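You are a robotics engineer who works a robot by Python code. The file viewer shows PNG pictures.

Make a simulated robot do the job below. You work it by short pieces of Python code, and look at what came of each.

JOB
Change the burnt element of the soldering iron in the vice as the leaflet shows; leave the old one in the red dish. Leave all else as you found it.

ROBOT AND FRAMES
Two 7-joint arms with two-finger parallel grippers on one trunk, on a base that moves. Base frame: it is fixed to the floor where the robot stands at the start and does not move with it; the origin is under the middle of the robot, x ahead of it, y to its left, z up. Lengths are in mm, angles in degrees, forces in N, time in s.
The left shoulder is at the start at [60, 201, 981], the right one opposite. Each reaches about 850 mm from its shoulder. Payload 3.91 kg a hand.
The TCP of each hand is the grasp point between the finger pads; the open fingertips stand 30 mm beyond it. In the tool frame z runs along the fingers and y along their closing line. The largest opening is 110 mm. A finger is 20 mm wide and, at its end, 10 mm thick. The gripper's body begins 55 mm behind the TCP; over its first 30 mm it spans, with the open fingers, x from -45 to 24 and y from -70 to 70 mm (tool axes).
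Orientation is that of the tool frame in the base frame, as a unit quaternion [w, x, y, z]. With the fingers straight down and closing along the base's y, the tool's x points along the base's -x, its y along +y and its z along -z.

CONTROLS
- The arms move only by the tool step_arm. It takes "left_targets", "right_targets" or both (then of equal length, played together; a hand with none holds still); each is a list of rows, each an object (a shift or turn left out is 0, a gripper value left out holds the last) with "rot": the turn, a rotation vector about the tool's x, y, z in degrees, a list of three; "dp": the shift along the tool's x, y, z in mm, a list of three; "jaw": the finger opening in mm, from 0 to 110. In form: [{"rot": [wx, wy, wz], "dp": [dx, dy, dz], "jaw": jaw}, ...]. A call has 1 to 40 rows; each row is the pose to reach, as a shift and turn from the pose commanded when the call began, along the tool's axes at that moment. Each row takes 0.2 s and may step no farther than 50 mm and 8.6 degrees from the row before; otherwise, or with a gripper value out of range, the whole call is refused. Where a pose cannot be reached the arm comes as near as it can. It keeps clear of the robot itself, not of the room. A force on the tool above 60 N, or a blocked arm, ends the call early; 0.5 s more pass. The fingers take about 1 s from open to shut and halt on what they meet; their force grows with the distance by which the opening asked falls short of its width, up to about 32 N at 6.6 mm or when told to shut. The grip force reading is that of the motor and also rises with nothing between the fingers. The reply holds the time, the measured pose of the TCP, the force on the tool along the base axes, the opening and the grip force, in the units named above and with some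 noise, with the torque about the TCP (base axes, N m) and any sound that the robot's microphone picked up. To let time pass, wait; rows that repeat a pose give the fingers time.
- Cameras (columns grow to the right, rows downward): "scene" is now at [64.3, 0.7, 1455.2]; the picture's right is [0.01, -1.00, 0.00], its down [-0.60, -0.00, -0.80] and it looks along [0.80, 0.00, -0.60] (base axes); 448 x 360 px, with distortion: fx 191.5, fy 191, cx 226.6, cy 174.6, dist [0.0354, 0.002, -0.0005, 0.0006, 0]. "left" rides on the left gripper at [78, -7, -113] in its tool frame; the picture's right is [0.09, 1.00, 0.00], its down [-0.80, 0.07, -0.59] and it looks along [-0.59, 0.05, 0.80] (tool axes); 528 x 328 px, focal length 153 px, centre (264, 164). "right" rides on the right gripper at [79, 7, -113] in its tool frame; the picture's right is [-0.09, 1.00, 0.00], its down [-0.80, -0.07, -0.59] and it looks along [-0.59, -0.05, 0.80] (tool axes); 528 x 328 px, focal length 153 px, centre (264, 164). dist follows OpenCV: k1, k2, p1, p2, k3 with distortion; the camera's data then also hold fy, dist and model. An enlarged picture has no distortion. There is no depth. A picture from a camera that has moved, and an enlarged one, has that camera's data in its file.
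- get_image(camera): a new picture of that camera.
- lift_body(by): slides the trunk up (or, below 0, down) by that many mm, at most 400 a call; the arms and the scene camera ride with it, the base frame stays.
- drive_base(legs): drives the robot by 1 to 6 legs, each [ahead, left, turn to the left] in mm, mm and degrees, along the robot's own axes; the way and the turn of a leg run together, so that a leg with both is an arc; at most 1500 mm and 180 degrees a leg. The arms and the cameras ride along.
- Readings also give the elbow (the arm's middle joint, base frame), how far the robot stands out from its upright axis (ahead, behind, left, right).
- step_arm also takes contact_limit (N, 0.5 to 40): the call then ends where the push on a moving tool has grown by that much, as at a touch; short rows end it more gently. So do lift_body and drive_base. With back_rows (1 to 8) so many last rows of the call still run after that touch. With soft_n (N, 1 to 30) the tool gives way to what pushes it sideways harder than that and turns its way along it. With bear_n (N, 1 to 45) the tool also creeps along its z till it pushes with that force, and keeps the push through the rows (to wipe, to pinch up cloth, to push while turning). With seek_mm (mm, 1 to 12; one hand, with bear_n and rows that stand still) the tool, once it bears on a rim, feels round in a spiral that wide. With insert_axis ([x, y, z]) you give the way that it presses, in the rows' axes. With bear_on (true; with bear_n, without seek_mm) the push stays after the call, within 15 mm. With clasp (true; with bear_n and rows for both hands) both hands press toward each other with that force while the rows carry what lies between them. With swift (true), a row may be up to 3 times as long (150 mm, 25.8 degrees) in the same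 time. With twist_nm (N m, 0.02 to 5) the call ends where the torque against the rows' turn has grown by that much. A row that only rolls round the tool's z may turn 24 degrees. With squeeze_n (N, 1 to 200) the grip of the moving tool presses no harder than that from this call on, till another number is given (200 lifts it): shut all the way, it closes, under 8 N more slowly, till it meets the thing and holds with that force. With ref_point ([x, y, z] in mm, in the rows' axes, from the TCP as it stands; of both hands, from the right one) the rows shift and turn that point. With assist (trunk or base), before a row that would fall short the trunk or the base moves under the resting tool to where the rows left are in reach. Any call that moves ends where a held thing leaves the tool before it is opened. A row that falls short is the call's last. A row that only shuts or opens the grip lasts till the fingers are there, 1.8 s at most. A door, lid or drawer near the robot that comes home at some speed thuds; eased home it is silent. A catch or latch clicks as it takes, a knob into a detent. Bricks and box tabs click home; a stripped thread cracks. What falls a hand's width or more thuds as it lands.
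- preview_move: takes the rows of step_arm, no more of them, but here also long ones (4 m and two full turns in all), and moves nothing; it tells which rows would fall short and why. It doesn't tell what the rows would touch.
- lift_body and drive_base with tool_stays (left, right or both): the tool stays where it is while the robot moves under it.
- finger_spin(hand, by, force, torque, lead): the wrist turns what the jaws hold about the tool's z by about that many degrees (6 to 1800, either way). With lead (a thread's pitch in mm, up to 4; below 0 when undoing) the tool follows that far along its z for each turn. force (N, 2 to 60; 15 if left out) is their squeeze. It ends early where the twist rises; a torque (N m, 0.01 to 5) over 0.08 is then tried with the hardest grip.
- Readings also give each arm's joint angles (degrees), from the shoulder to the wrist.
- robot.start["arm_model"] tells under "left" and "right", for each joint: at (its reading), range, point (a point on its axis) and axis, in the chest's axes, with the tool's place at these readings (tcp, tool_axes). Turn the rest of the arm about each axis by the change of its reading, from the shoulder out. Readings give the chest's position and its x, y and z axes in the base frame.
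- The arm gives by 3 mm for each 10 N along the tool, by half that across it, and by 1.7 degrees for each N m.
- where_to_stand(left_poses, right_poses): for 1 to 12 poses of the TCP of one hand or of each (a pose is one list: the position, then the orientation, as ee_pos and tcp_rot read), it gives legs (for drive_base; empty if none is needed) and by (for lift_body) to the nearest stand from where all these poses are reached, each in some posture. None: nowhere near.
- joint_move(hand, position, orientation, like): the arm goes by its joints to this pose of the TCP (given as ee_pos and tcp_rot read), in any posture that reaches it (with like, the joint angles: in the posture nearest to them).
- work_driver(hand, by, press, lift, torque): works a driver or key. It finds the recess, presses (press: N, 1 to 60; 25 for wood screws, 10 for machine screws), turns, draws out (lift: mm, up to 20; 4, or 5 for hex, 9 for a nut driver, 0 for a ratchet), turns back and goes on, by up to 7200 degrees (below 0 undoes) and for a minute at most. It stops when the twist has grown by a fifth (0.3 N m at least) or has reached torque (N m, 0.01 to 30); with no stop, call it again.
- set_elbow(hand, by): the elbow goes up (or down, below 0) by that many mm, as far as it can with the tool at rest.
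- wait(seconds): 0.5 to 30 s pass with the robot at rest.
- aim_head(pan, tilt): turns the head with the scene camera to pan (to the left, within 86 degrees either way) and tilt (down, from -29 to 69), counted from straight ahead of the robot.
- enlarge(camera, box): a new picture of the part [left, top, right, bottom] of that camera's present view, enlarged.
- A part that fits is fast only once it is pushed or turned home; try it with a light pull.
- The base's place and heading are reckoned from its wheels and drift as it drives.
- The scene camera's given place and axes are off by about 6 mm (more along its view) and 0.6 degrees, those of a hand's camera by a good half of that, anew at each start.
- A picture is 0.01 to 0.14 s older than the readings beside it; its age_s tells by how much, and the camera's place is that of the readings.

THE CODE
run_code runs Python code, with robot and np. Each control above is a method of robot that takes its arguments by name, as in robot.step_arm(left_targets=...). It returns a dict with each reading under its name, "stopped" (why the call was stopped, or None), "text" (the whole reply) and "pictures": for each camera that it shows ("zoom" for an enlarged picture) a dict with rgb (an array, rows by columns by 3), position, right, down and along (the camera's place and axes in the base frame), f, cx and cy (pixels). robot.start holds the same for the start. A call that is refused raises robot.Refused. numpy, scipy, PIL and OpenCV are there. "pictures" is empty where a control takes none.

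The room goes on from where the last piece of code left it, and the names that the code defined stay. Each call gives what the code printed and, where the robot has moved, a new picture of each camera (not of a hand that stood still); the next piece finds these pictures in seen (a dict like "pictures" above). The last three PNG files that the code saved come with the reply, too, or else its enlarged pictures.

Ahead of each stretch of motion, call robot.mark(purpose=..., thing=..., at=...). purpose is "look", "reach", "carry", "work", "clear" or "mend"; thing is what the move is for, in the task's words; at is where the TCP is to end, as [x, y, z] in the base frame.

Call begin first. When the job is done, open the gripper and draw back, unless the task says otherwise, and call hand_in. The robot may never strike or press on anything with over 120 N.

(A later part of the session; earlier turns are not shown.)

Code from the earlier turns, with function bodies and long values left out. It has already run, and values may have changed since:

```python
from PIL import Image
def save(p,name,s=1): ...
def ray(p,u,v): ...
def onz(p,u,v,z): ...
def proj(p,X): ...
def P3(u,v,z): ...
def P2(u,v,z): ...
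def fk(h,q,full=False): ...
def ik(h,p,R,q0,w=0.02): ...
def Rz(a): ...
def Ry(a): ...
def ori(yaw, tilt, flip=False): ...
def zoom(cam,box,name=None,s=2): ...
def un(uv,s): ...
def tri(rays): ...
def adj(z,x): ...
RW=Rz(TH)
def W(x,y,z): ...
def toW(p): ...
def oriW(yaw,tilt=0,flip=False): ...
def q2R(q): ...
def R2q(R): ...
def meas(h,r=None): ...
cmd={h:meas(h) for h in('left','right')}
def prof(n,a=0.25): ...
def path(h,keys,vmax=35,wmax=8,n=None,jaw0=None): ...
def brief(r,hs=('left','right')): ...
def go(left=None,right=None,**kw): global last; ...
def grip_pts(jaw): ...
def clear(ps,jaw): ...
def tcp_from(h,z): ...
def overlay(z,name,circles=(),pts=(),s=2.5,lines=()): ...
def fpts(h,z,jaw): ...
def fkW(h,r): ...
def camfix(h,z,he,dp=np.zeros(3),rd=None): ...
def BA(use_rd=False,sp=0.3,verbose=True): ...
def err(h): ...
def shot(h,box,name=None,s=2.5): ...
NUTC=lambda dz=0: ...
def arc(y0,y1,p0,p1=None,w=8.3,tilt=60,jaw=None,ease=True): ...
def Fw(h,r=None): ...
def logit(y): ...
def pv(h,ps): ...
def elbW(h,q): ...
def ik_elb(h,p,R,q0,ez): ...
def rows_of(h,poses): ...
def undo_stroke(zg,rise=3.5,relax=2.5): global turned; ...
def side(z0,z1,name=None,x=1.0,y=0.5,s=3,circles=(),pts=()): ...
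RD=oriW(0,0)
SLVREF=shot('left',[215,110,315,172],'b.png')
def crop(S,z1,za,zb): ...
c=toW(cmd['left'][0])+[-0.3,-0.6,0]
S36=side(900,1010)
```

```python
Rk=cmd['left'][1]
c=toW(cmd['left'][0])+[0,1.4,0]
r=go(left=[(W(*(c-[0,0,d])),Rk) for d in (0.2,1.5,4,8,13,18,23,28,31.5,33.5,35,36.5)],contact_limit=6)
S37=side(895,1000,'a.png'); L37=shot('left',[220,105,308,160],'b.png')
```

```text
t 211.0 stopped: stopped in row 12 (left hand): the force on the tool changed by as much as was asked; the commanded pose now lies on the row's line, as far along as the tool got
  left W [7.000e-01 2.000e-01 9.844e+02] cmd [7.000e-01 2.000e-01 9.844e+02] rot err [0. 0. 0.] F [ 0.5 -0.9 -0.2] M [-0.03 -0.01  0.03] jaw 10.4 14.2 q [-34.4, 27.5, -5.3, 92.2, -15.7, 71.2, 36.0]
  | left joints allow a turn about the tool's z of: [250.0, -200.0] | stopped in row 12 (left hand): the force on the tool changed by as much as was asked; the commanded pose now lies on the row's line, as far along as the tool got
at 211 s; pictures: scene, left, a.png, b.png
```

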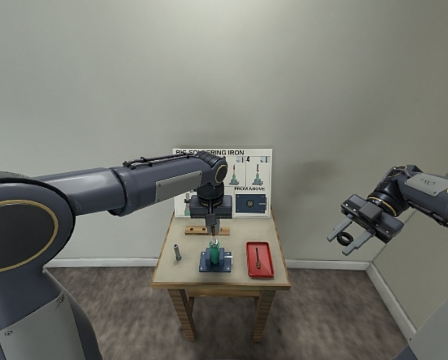

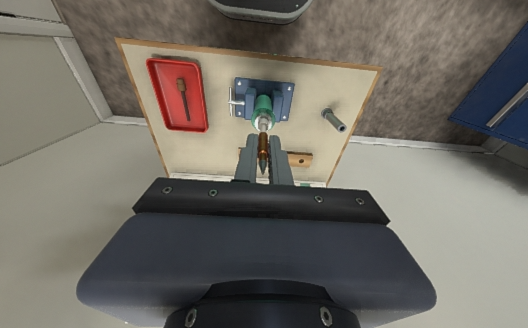

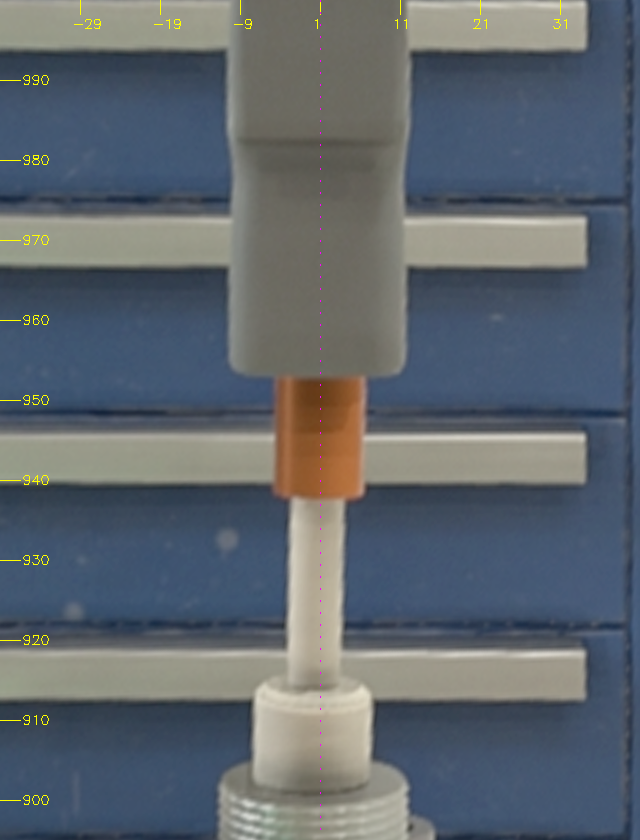

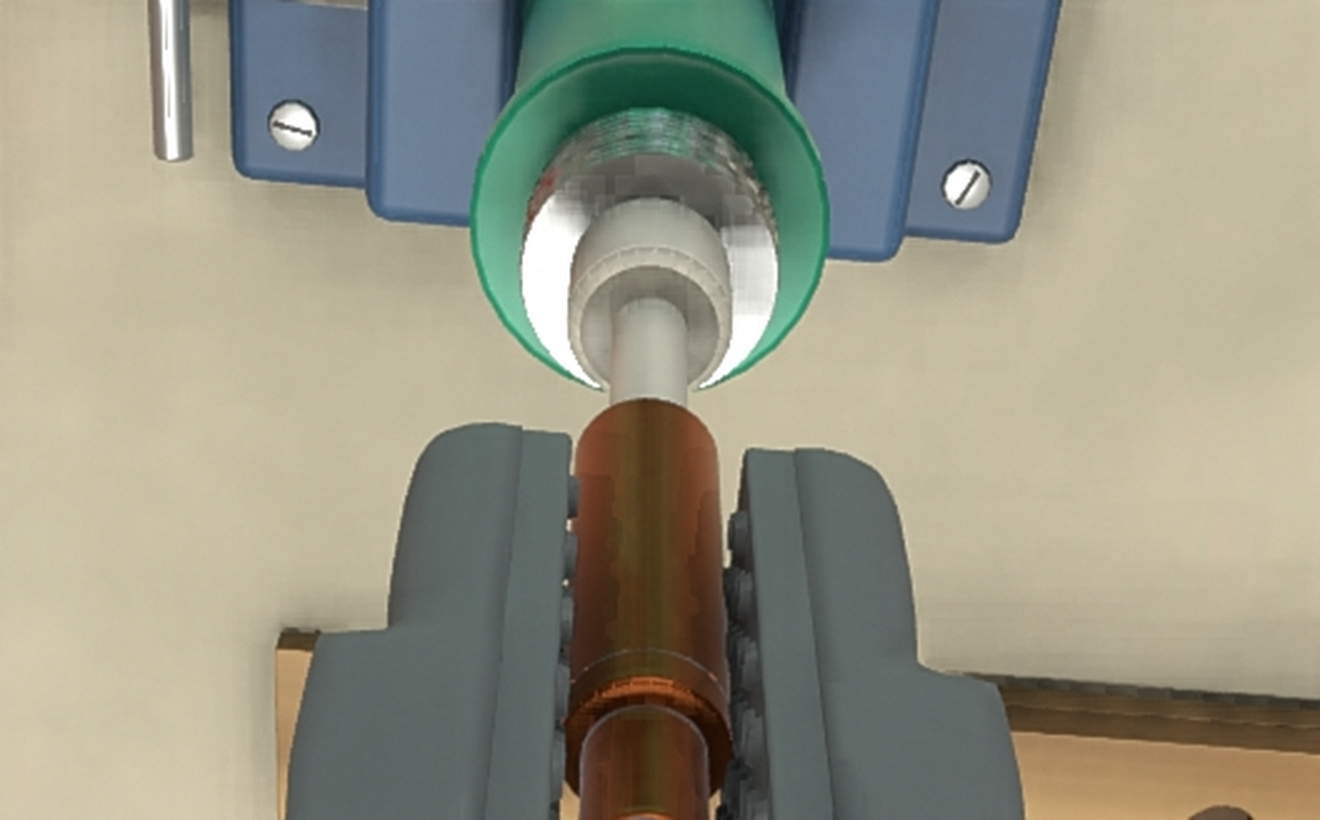

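```python
yaw,t=-70,62
AXL=np.array([0.2,0.6])
def gpose(yaw,t,g,z0=21,off=(0,0)):
    R=oriW(yaw,t); return W(AXL[0]+off[0],AXL[1]+off[1],g)-R@np.array([0,0,z0]),R
RG=oriW(yaw,t); corner=(RW.T@RG@np.array([10,0,9])); print(corner)
gz=905.3-corner[2]
robot.mark(purpose='mend',thing='new element: press home again under the tip',at=gpose(yaw,t,gz)[0].tolist())
ks=[]
for a in np.linspace(0,1,7)[1:]:
    p,R=gpose(yaw*min(1,a*1.15),t*a,963+(gz-963)*a**1.8); ks.append((p,R,34 if a<0.99 else 28))
ps=path('left',ks,vmax=25)
ps=[(cmd['left'][0],cmd['left'][1],34)]+ps
tx=pv('left',ps); print(len(ps),tx)
for p,R,_ in ps[::2]: print((R.T@(W(*AXL,1005)-p)).round(1),end=' ')
print()
if 'every row' in tx:
    r=go(left=ps)
    S38=side(885,965,'a.png'); L38=shot('left',[215,105,315,167],'b.png')
```

```text
[  1.11218545  -3.05570441 -13.05471999]
16 every row is in reach
[  0.6   0.4 -20.6] [ -2.2   0.1 -21. ] [ -9.   -0.1 -22.3] [-18.   -0.  -24.3] [-28.8  -0.1 -26.1] [-42.   -0.  -26.7] [-57.1  -0.2 -25.1] [-73.2  -0.1 -20.7] 
t 215.9 stopped: None
  left W [ -7.   18.1 928.8] cmd [ -6.1  18.  928.2] rot err [ 0.  -0.2 -0.3] F [ 0.3 -1.   0.7] M [-0.04 -0.03  0.  ] jaw 28.5 0.1 q [47.0, 32.5, 54.0, 124.3, 41.2, 20.6, -113.6]
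  | left joints allow a turn about the tool's z of: [160.0, -310.0]
at 216 s; pictures: scene, left, a.png, b.png
```

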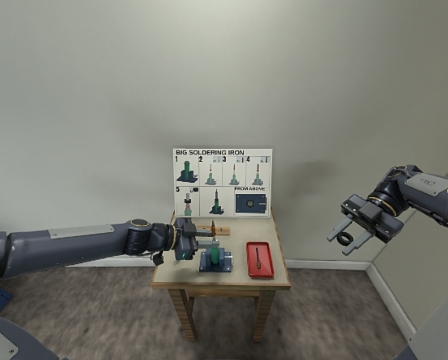

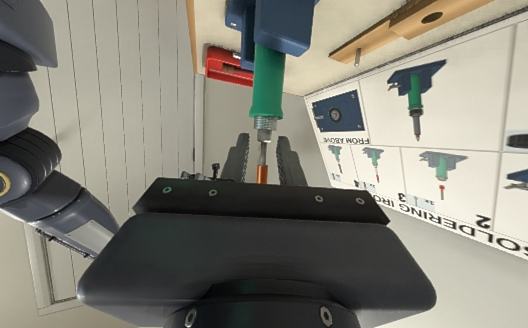

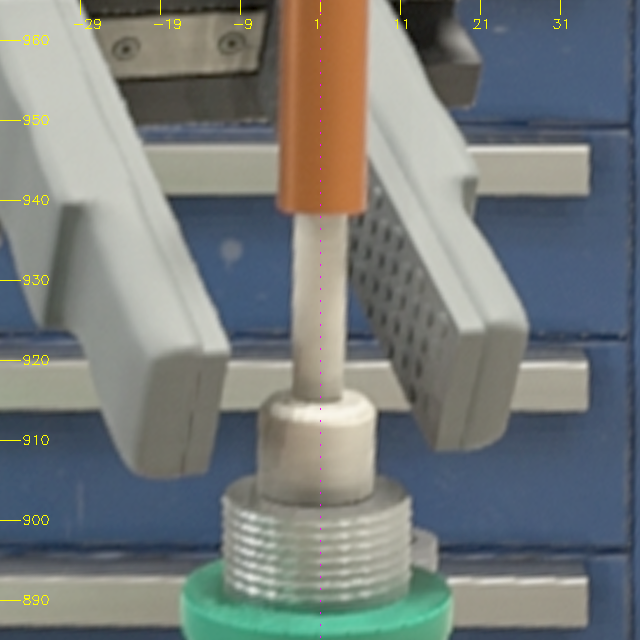

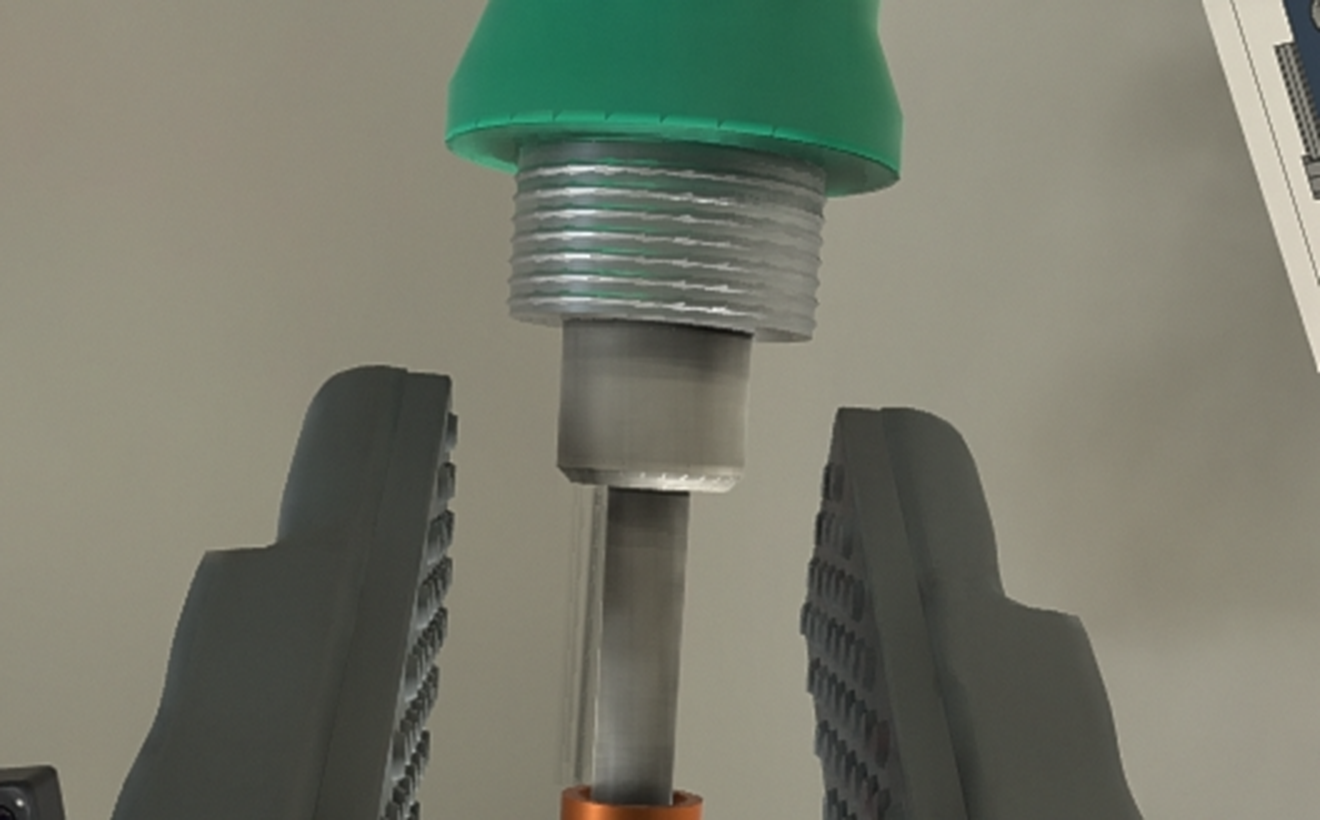

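```python
c=toW(cmd['left'][0])+[1.0,0.35,-2.2]
r=go(left=[(W(*c),RG,20),(W(*c),RG,18),(W(*c),RG,0),(W(*c),RG,0),(W(*c),RG,0)],squeeze_n=26)
L39=shot('left',[215,95,315,157],'b.png'); G39=toW(meas('left')[0])
if np.linalg.norm(Fw('left'))<10 and 12<r['left_grip_width']<15:
    c=c+Fw('left')*[0.15,0.15,0]
    r=go(left=[(W(*(c+[0,0,d])),RG) for d in (2.5,6,9)])
    S40=side(885,965,'a.png'); L40=shot('left',[215,95,315,157],'c.png')
```

```text
t 217.4 stopped: None
  left W [ -5.9  18.  926.4] cmd [ -5.1  18.4 926. ] rot err [ 0.  -0.4 -0.4] F [-0.1 -0.8  3.4] M [-0.04 -0.09  0.  ] jaw 13.1 21.6 q [47.1, 33.3, 54.1, 124.3, 41.1, 20.0, -114.2]
  | left joints allow a turn about the tool's z of: [160.0, -310.0] | heard: snap
t 218.4 stopped: None
  left W [ -5.8  17.3 934.7] cmd [ -5.2  18.3 935. ] rot err [ 0.2 -0.3 -0.2] F [-0.5  0.1 -1.2] M [0.02 0.   0.01] jaw 13.1 21.5 q [46.8, 31.2, 54.2, 124.0, 41.2, 21.5, -112.6]
  | left joints allow a turn about the tool's z of: [160.0, -310.0] | heard: pop
at 218 s; pictures: scene, left, b.png, a.png, c.png
```

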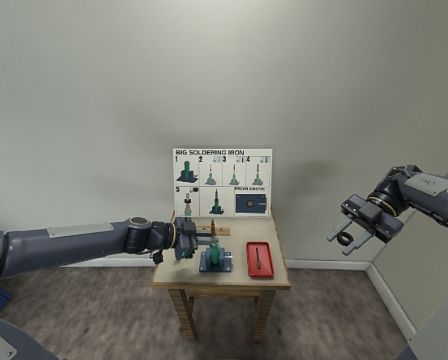

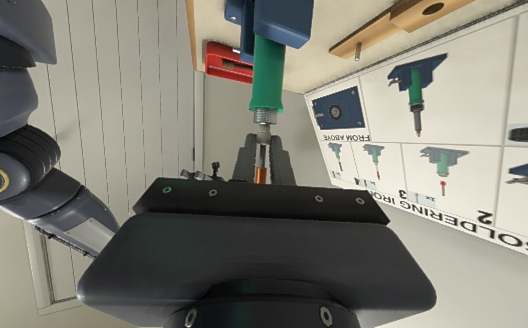

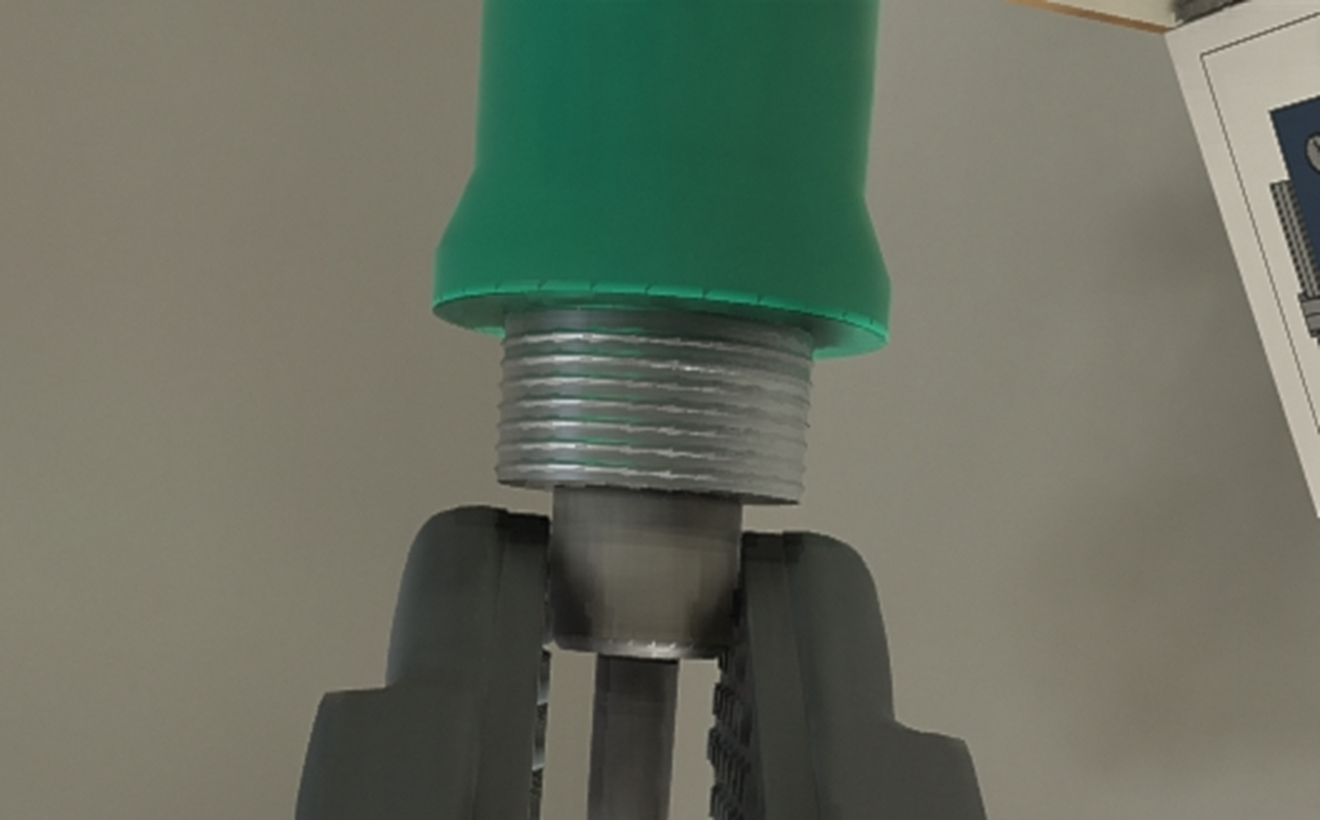

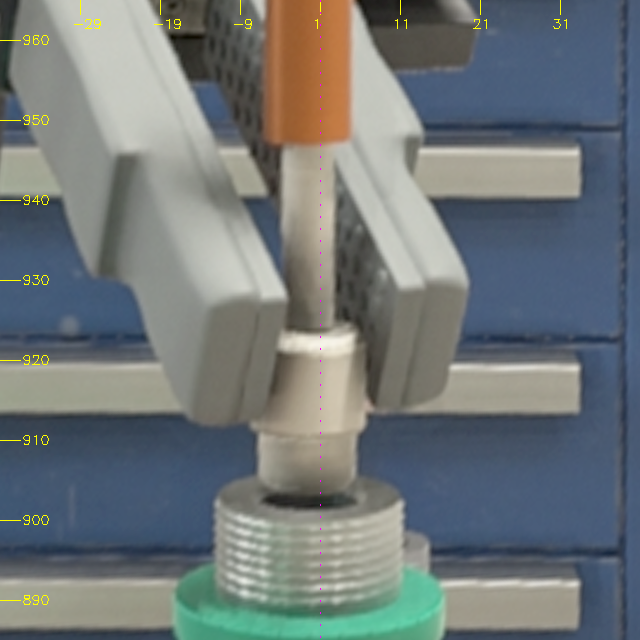

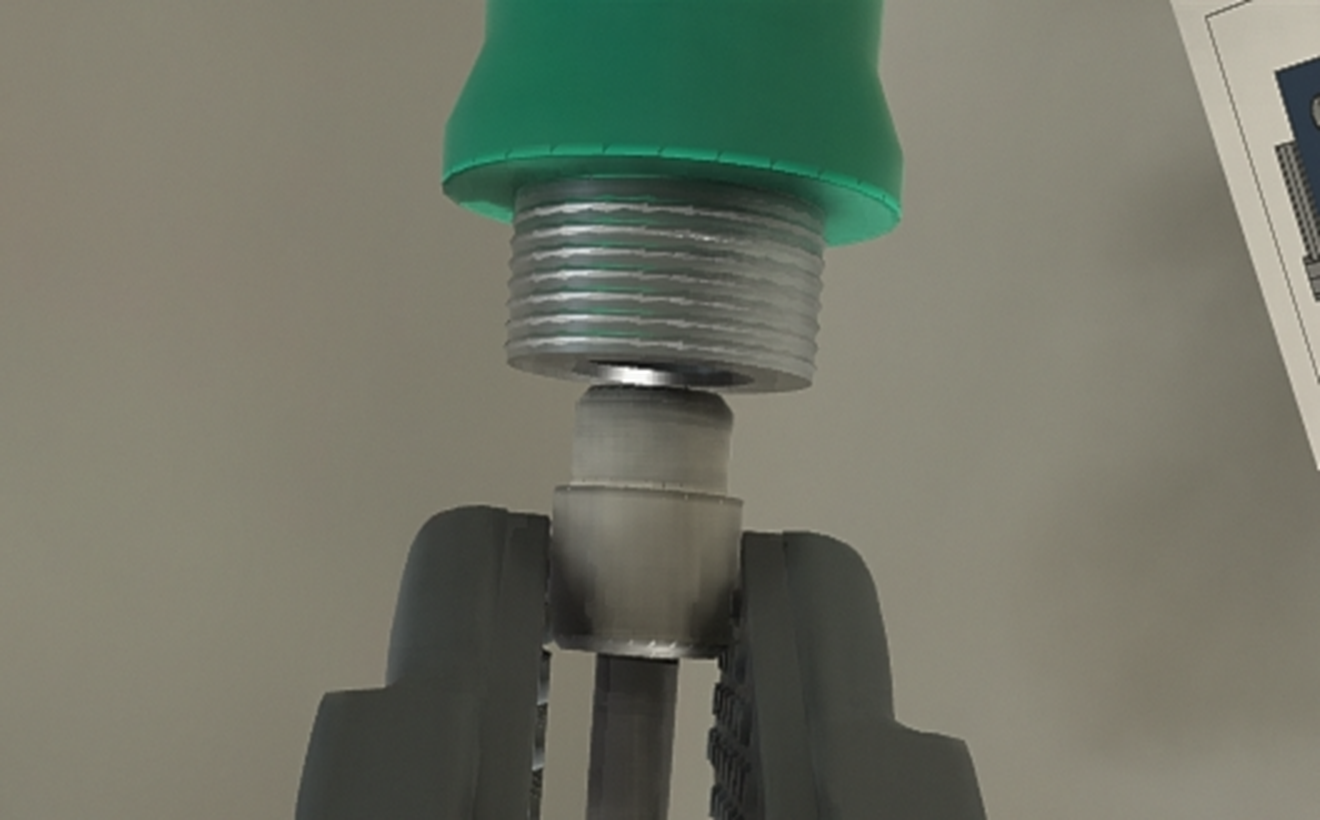

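```python
c=toW(cmd['left'][0])+[0.3,0.7,0]
r=go(left=[(W(*(c-[0,0,d])),RG) for d in (1,3,5.5,8,9.5,10.5,10.5)],contact_limit=10)
S41=side(885,965,'a.png'); L41=shot('left',[215,95,315,157],'c.png')
```

```text
t 219.9 stopped: None
  left W [ -6.1  17.6 926.7] cmd [ -4.9  19.  924.5] rot err [-0.  -0.4 -0.3] F [-0.6 -3.3  5.7] M [-0.07 -0.02 -0.02] jaw 13.1 21.6 q [47.2, 33.5, 54.1, 124.1, 40.8, 20.2, -114.1]
  | left joints allow a turn about the tool's z of: [160.0, -310.0] | heard: snap
at 220 s; pictures: scene, left, a.png, c.png
```

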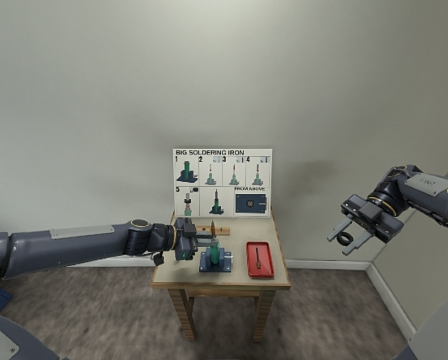

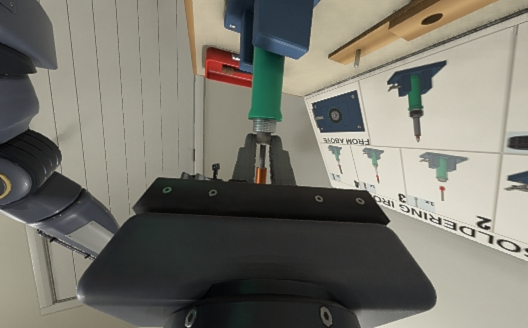

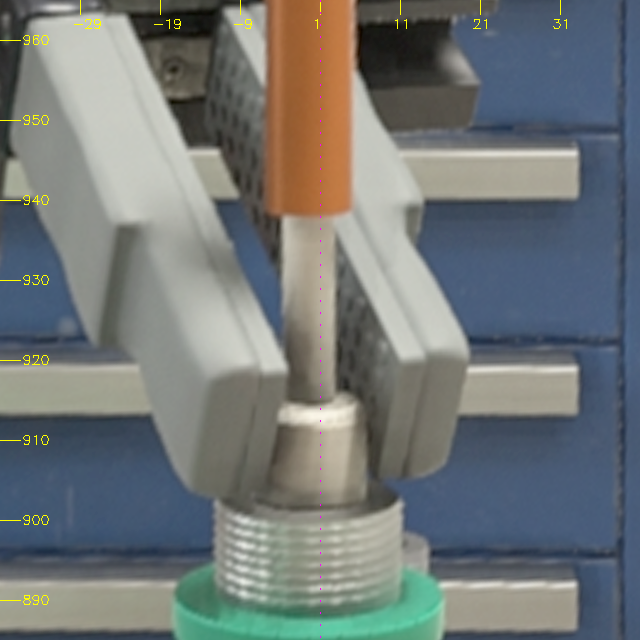

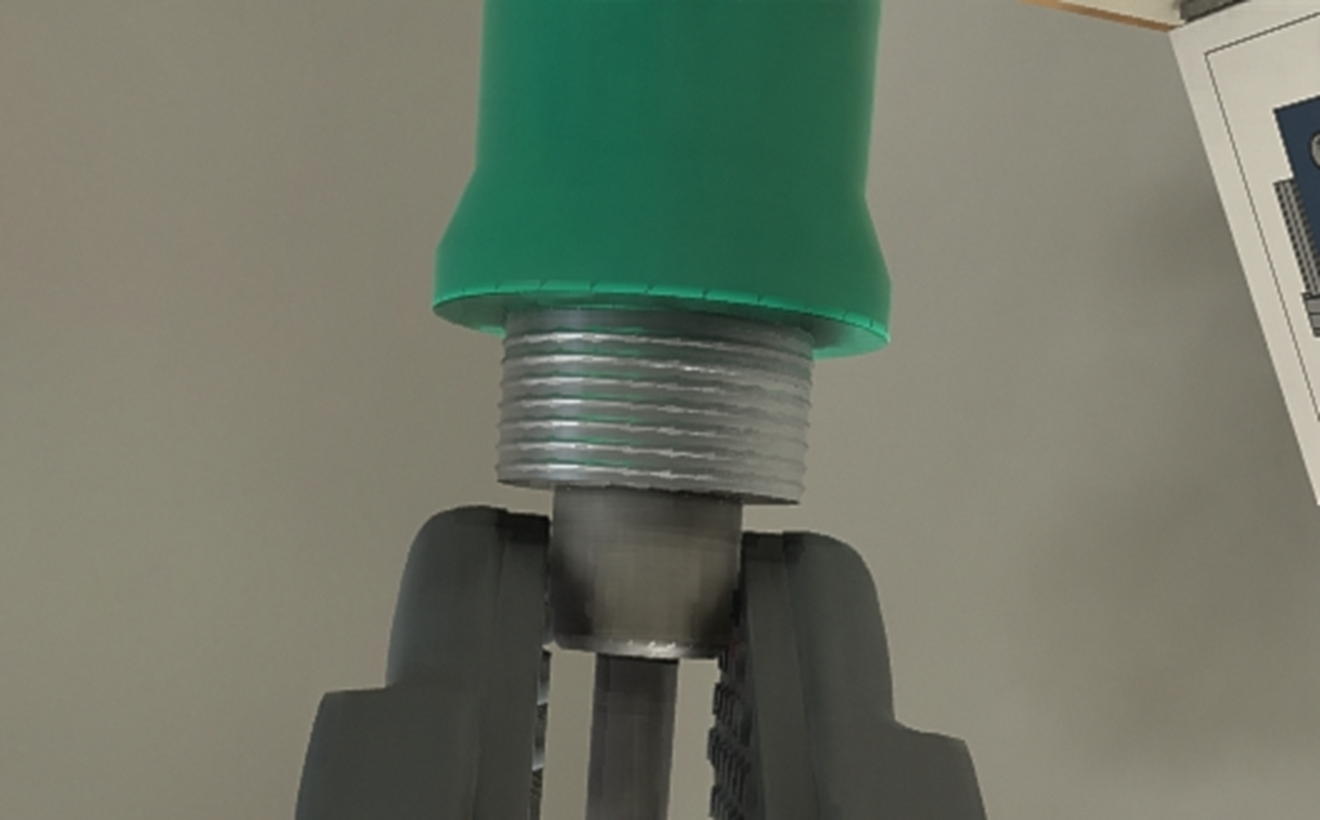

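```python
c=toW(cmd['left'][0])+[-0.1,-0.6,2.3]
r=go(left=[(W(*c),RG)]*3)
f=Fw('left')
if f[2]>-1.5 and 'pop' not in r['text']:
    c=c+np.r_[f[:2]*0.12,min(1.0,0.25*(f[2]+3))]; r=go(left=[(W(*c),RG)]*3)
L42=shot('left',[215,95,315,157],'c.png')
```

```text
t 220.6 stopped: None
  left W [ -6.   17.5 926.8] cmd [ -5.   18.4 926.8] rot err [-0.1 -0.3 -0.3] F [-0.3 -2.4 -1.2] M [-0.02  0.03 -0.06] jaw 13.1 21.6 q [47.1, 33.2, 54.0, 124.2, 40.7, 20.2, -113.8]
  | left joints allow a turn about the tool's z of: [160.0, -310.0]
t 221.3 stopped: None
  left W [ -6.   17.6 926.8] cmd [ -5.   18.1 927.3] rot err [ 0.2 -0.1 -0.6] F [-2.1 -3.4 -4.2] M [ 0.03  0.01 -0.05] jaw 13.1 21.8 q [46.8, 33.1, 53.8, 124.1, 40.6, 20.4, -113.6]
  | left joints allow a turn about the tool's z of: [160.0, -310.0]
at 221 s; pictures: scene, c.png
```

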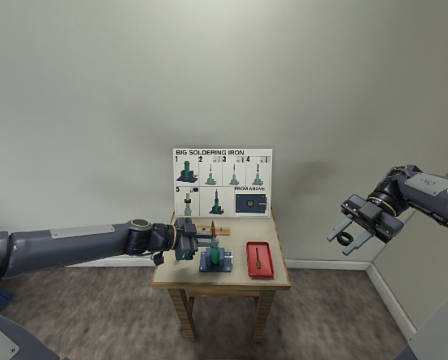

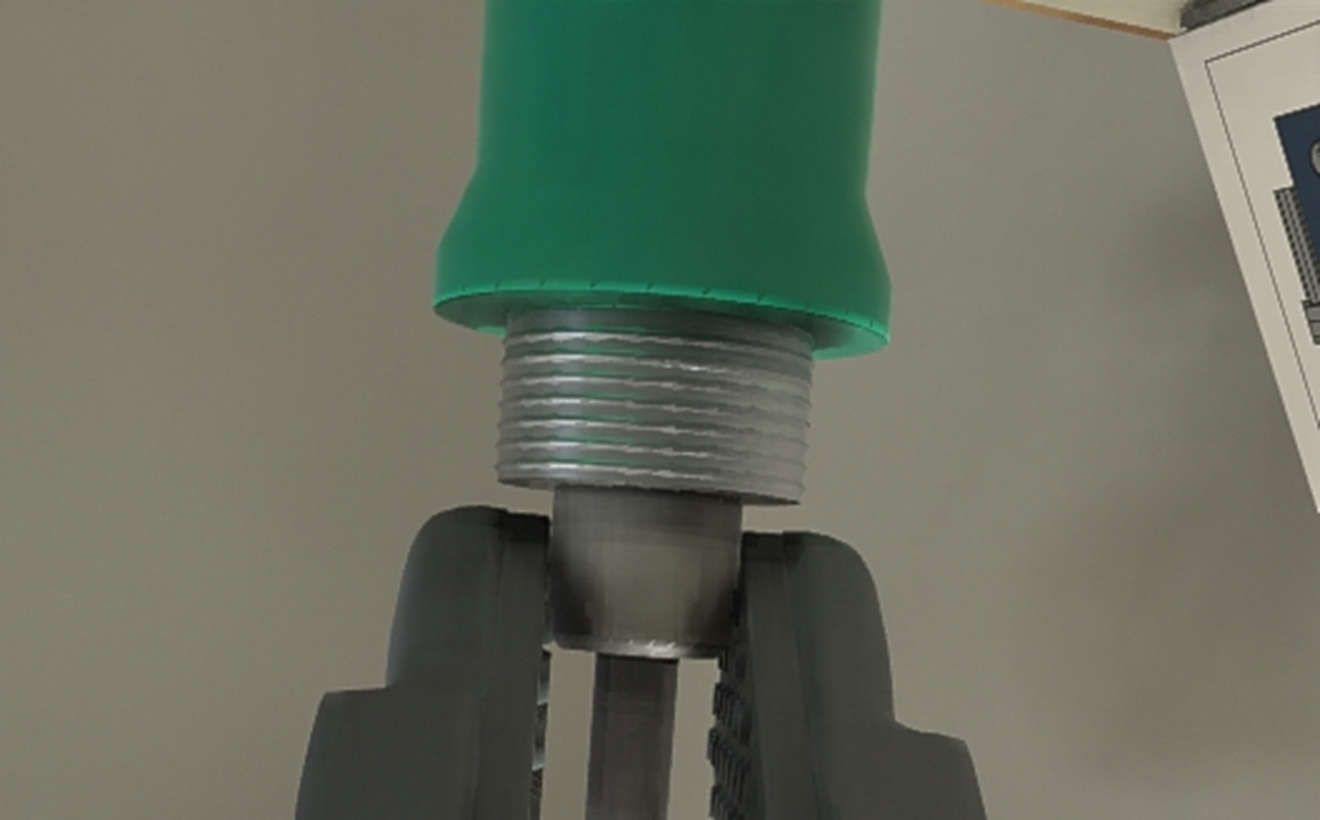

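```python
hd=np.array([np.cos(np.radians(-70)),np.sin(np.radians(-70)),0])
c=toW(cmd['left'][0])+[-0.3,-0.6,-0.9]
robot.mark(purpose='clear',thing='new element',at=W(*(c-32*hd)).tolist())
r=go(left=[(W(*c),RG,30),(W(*(c-6*hd+[0,0,1])),RG,30),(W(*(c-18*hd+[0,0,3])),RG,30),(W(*(c-32*hd+[0,0,5])),RG,30)])
robot.mark(purpose='reach',thing='sleeve',at=W(15,134.4,882).tolist())
keys=[(W(-2,105,930),oriW(-35,30),30),(W(15.5,134.4,905),oriW(-3,2),28),(W(15.5,134.4,884),RD,24)]
ps=path('left',keys,vmax=30); cl=clear(ps,30); tx=pv('left',ps); print(cl,tx)
if 'every row' in tx and cl.min()>8 and 'pop' not in r['text']:
    r=go(left=ps)
    L43=shot('left',[220,100,308,155],'b.png'); S43=side(790,880,'a.png',x=15,y=134.4)
    zs=zoom('scene',[140,215,215,275],'c.png',2.5)
```

```text
t 222.5 stopped: None
  left W [-18.5  47.7 932. ] cmd [-16.2  47.5 931.4] rot err [ 0.1 -0.2  0.1] F [-0.3  0.  -0.8] M [0.02 0.01 0.01] jaw 30.2 0.1 q [54.4, 28.8, 55.8, 125.4, 40.5, 26.1, -114.7]
  | left joints allow a turn about the tool's z of: [150.0, -310.0]
[14. 16. 20. 24. 31. 40. 49. 41. 38. 44. 53. 57. 57. 57. 54.] every row is in reach
t 226.0 stopped: None
  left W [ 12.9 134.4 884.3] cmd [ 15.5 134.4 884. ] rot err [-0.1 -0.1  0. ] F [ 0.   0.3 -0.2] M [ 0.04 -0.01 -0.01] jaw 23.1 0.1 q [-9.2, 26.3, -1.0, 104.8, -24.0, 54.1, 23.4]
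  | left joints allow a turn about the tool's z of: [220.0, -220.0]
at 226 s; pictures: scene, left, b.png, a.png, c.png
```

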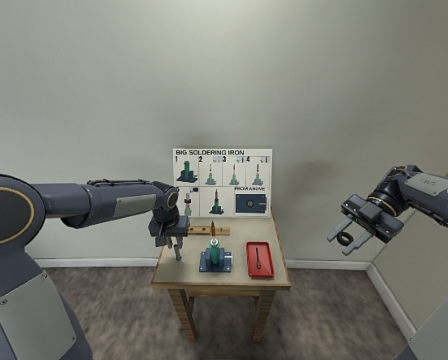

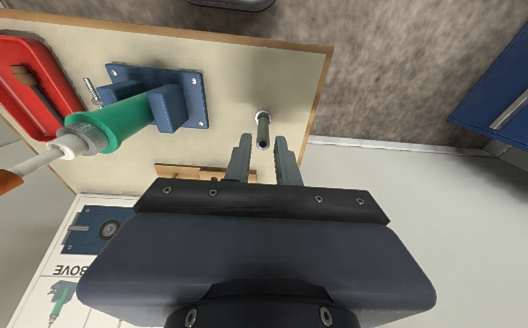

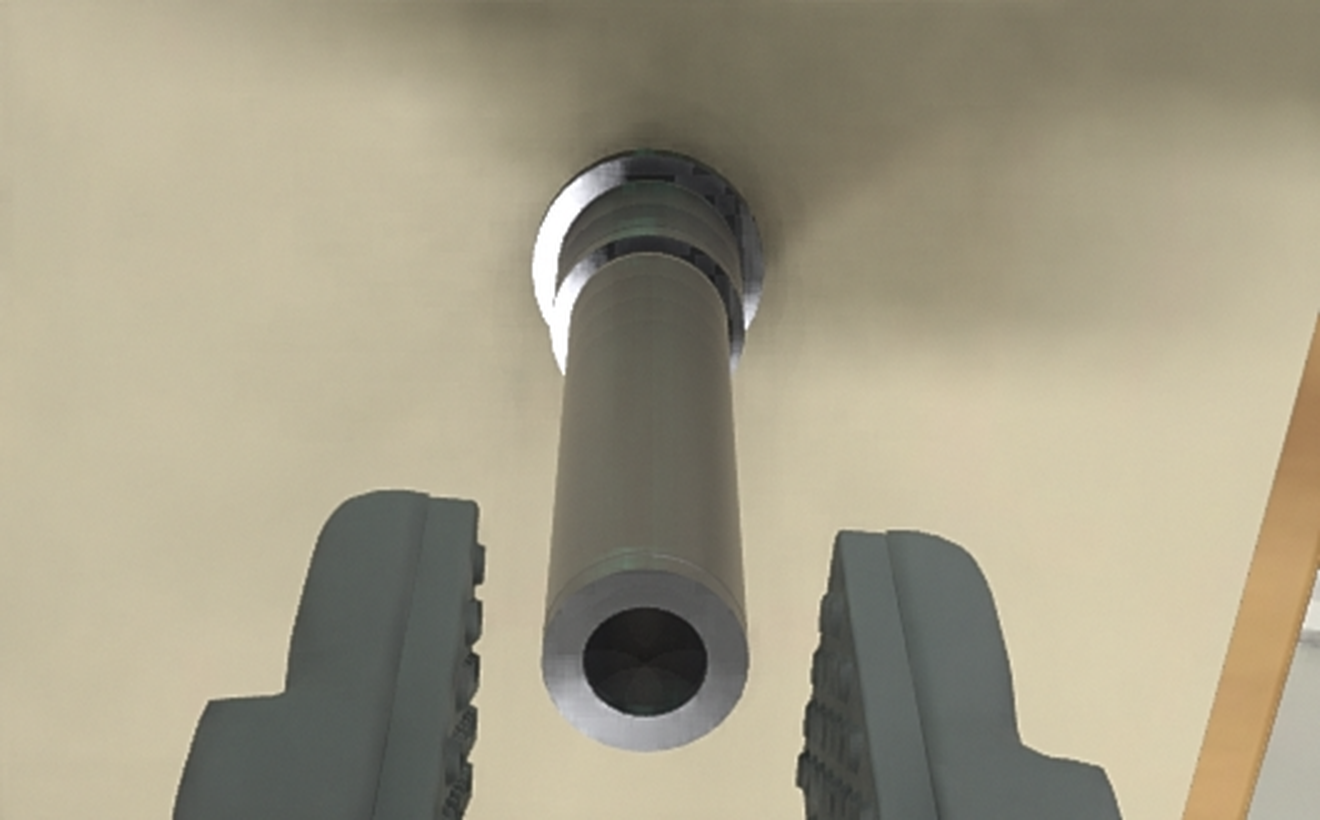

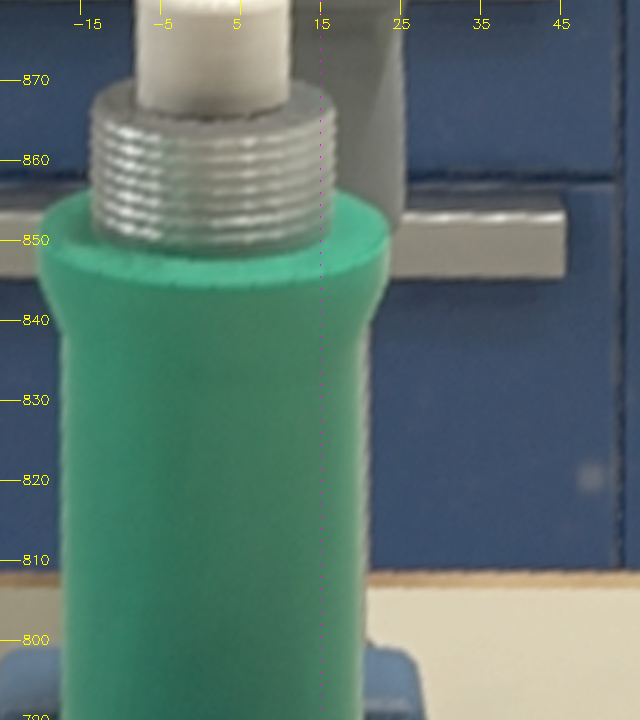

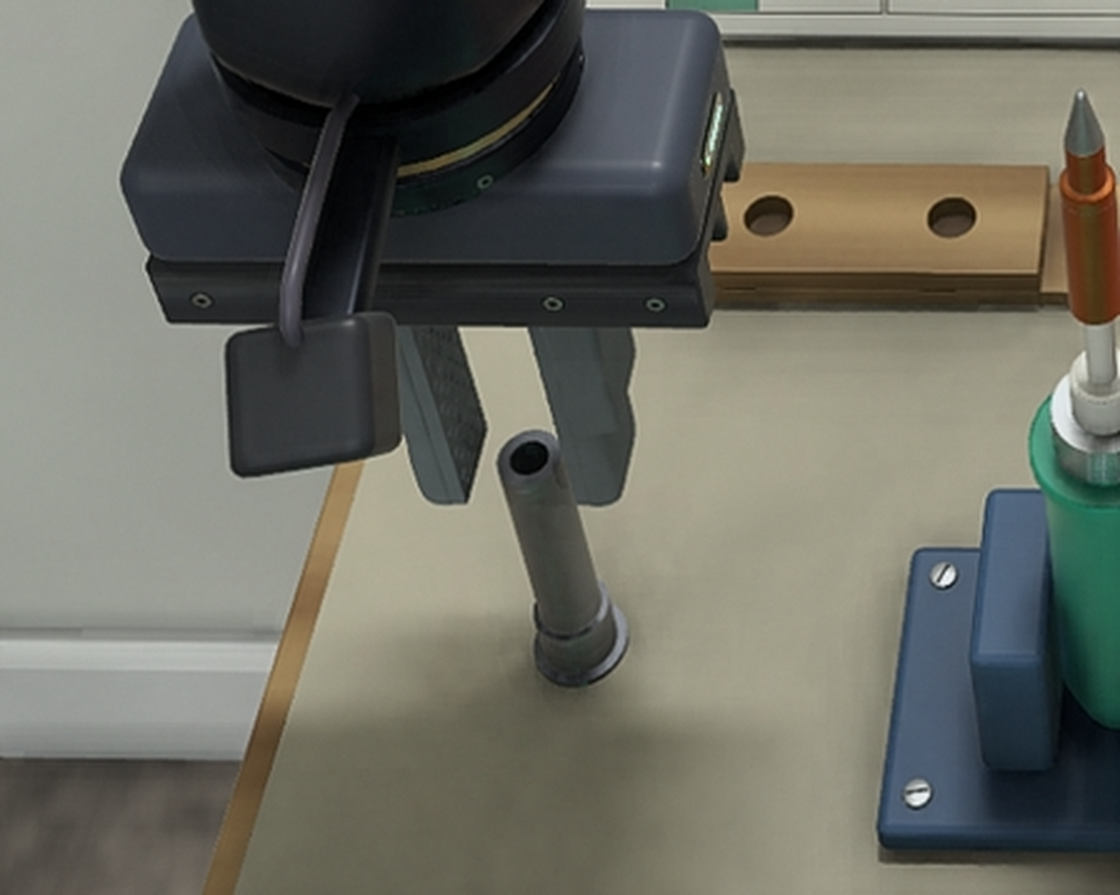

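```python
def tool_pt(S,uv,s=2.5,**kw):
    p,R=S['tcp']; o,d=ray(S,*un(uv,s)); o=R.T@(o-p); d=R.T@d
    k,v=list(kw.items())[0]; i='xyz'.index(k); return o+d*(v-o[i])/d[i]
print('finger corners',tool_pt(L43,(477,501),z=30).round(1),tool_pt(L43,(840,532),z=30).round(1))
for z in (24,26,27,28,30):
    a=tool_pt(L43,(645.5,661),z=z); b=tool_pt(L43,(648,265),z=z+75.5)
    wd=np.linalg.norm(tool_pt(L43,(543,655),z=z)-tool_pt(L43,(748,668),z=z))
    print(z,a.round(1),b.round(1),round(wd,2))
print('ref held sleeve')
for z in (-3,-1,1):
    print(z,tool_pt(SLVREF,(635,678),z=z).round(1),tool_pt(SLVREF,(641,219),z=z+75.5).round(1),np.linalg.norm(tool_pt(SLVREF,(531,670),z=z)-tool_pt(SLVREF,(739,686),z=z)).round(2))
```

```text
finger corners [  8.5 -11.8  30. ] [ 8.3 13.2 30. ]
24 [ 0.4  0.4 24. ] [ 0.6  0.5 99.5] 14.1
26 [-0.7  0.5 26. ] [-1.000e-01  6.000e-01  1.015e+02] 14.31
27 [-1.3  0.6 27. ] [ -0.5   0.6 102.5] 14.41
28 [-1.8  0.6 28. ] [ -0.9   0.7 103.5] 14.51
30 [-3.   0.7 30. ] [ -1.6   0.7 105.5] 14.72
ref held sleeve
-3 [-1.5  0.7 -3. ] [-1.   1.2 72.5] 14.07
-1 [-2.9  0.8 -1. ] [-1.8  1.2 74.5] 14.33
1 [-4.4  0.9  1. ] [-2.7  1.3 76.5] 14.58
at 226 s; pictures: none, as the robot has not moved
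```

```python
c=toW(cmd['left'][0])+[-0.8,-0.1,-1.0]
r=go(left=[(W(*c),RD,18),(W(*c),RD,0),(W(*c),RD,0),(W(*c),RD,0)],squeeze_n=5)
L44=shot('left',[220,100,308,155],'a.png')
if 12.5<r['left_grip_width']<15 and r['left_grip_force']>2:
    robot.mark(purpose='carry',thing='sleeve',at=W(0,0.6,1040).tolist())
    r=go(left=[(W(*(c+[0,0,d])),RD) for d in (3,9,18)])
    L45=shot('left',[220,100,308,155],'b.png')
```

```text
t 228.3 stopped: None
  left W [ 12.7 135.  885. ] cmd [ 14.7 134.3 883. ] rot err [-0.  -0.2  0. ] F [-0.6  1.2 -0.7] M [-0.01 -0.03  0.02] jaw 14.1 5.8 q [-9.4, 26.2, -1.0, 105.2, -24.2, 54.0, 23.6]
  | left joints allow a turn about the tool's z of: [220.0, -220.0]
t 229.3 stopped: None
  left W [ 13.7 133.7 900.4] cmd [ 14.7 134.3 901. ] rot err [-0.  -0.2 -0.1] F [0.3 0.1 1.2] M [0.04 0.02 0.03] jaw 14.2 6.2 q [-10.0, 24.6, -0.6, 103.9, -23.6, 56.8, 23.2]
  | left joints allow a turn about the tool's z of: [220.0, -220.0]
at 229 s; pictures: scene, left, a.png, b.png
```

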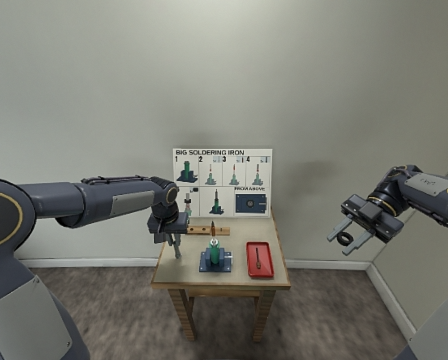

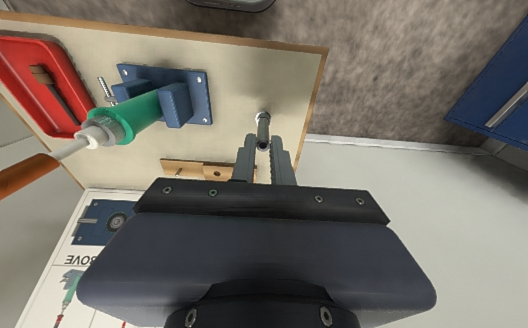

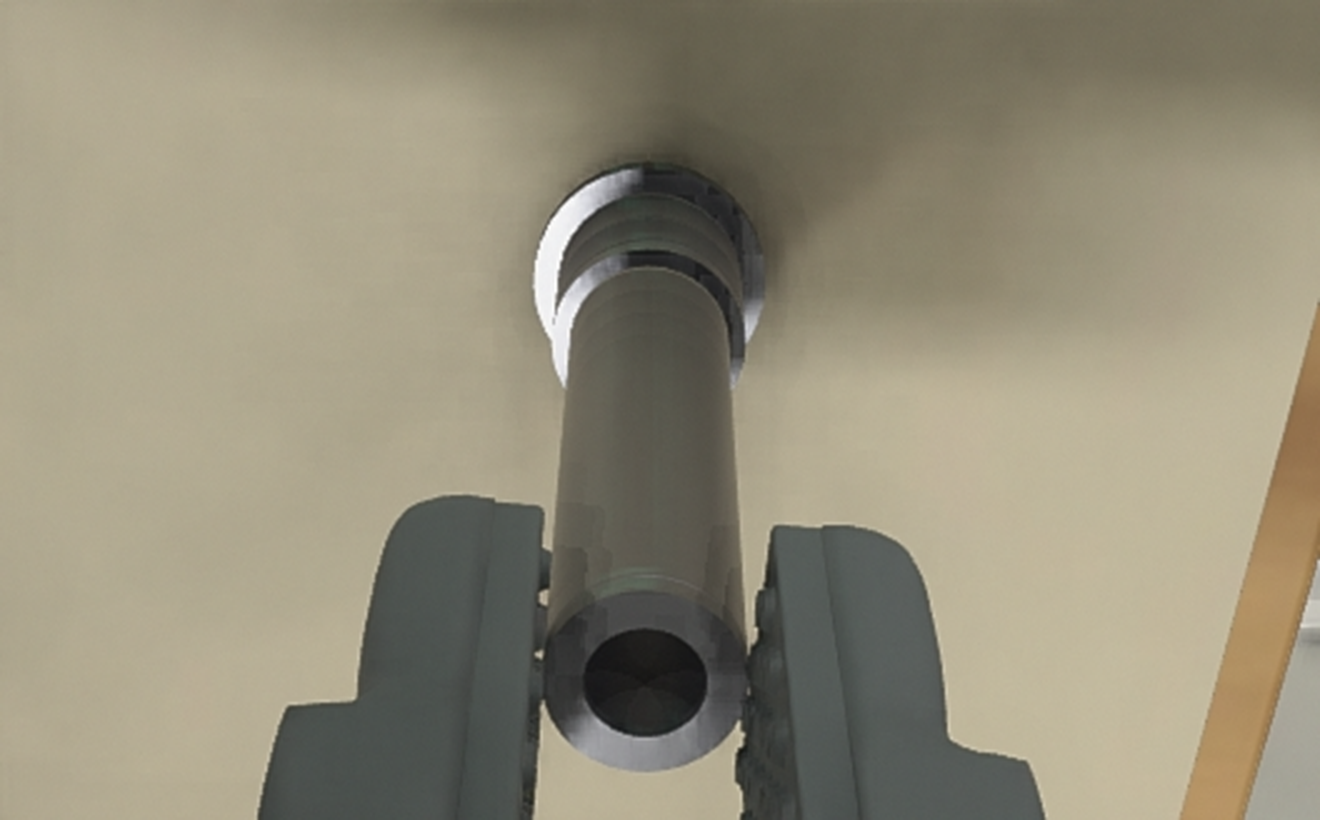

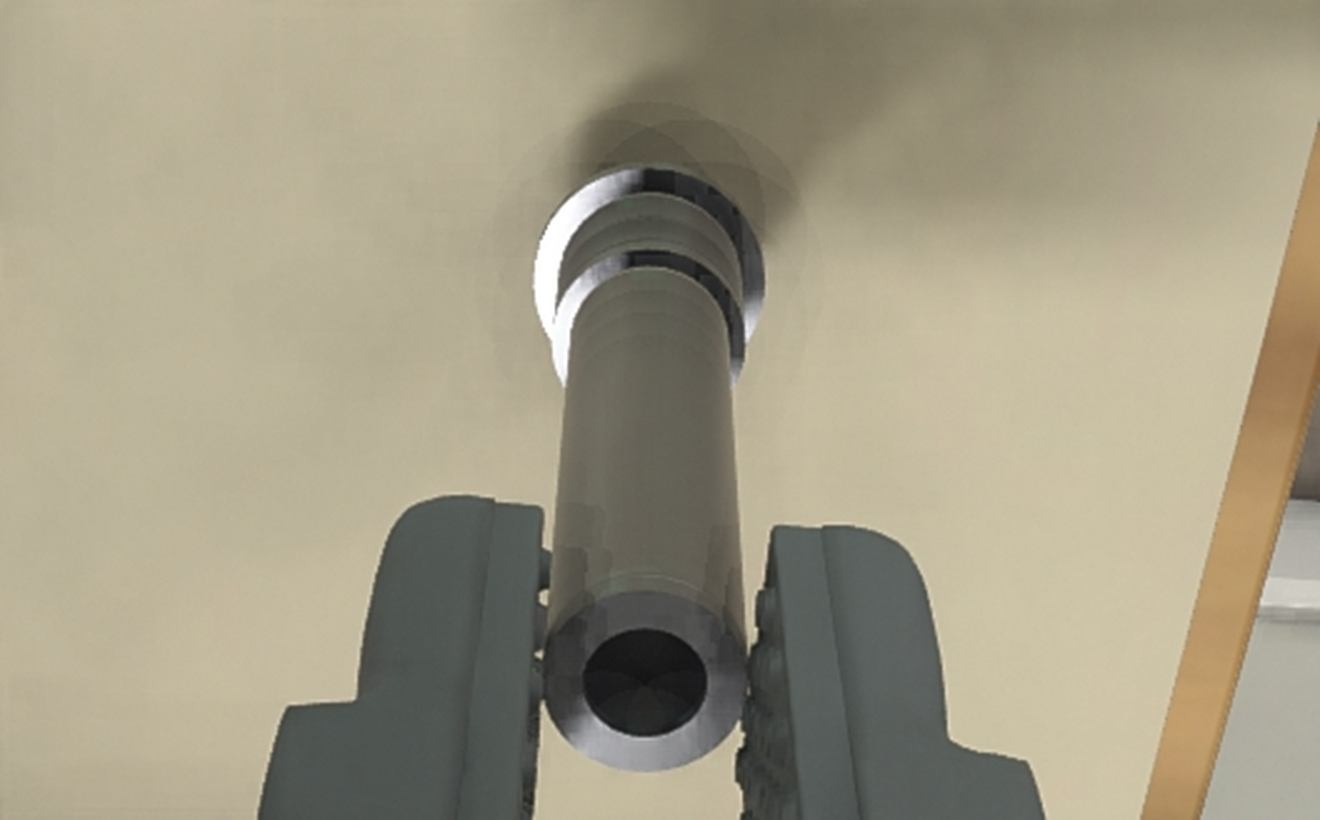

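```python
keys=[(W(13,118,1020),RD),(W(7,60,1118),RD),(W(1.3,0.7,1119),RD)]
ps=path('left',keys,vmax=32); print([toW(p[0]).round().tolist() for p in ps],pv('left',ps))
r=go(left=ps)
S46=side(965,1095,'a.png'); L46=shot('left',[220,100,308,155],'b.png')
```

```text
[[15.0, 134.0, 908.0], [15.0, 134.0, 924.0], [14.0, 131.0, 949.0], [14.0, 127.0, 977.0], [13.0, 121.0, 1005.0], [13.0, 115.0, 1032.0], [12.0, 104.0, 1064.0], [10.0, 89.0, 1094.0], [8.0, 71.0, 1114.0], [6.0, 50.0, 1118.0], [4.0, 26.0, 1119.0], [2.0, 8.0, 1119.0], [1.0, 1.0, 1119.0]] every row is in reach
t 232.3 stopped: None
  left W [1.000e-01 1.000e-01 1.119e+03] cmd [1.300e+00 7.000e-01 1.119e+03] rot err [-0.  -0.2  0. ] F [-0.6  0.2 -0.9] M [ 0.01 -0.    0.01] jaw 14.1 6.2 q [-30.6, 24.9, 7.7, 71.7, -19.2, 95.8, 37.9]
  | left joints allow a turn about the tool's z of: [230.0, -140.0]
at 232 s; pictures: scene, left, a.png, b.png
```

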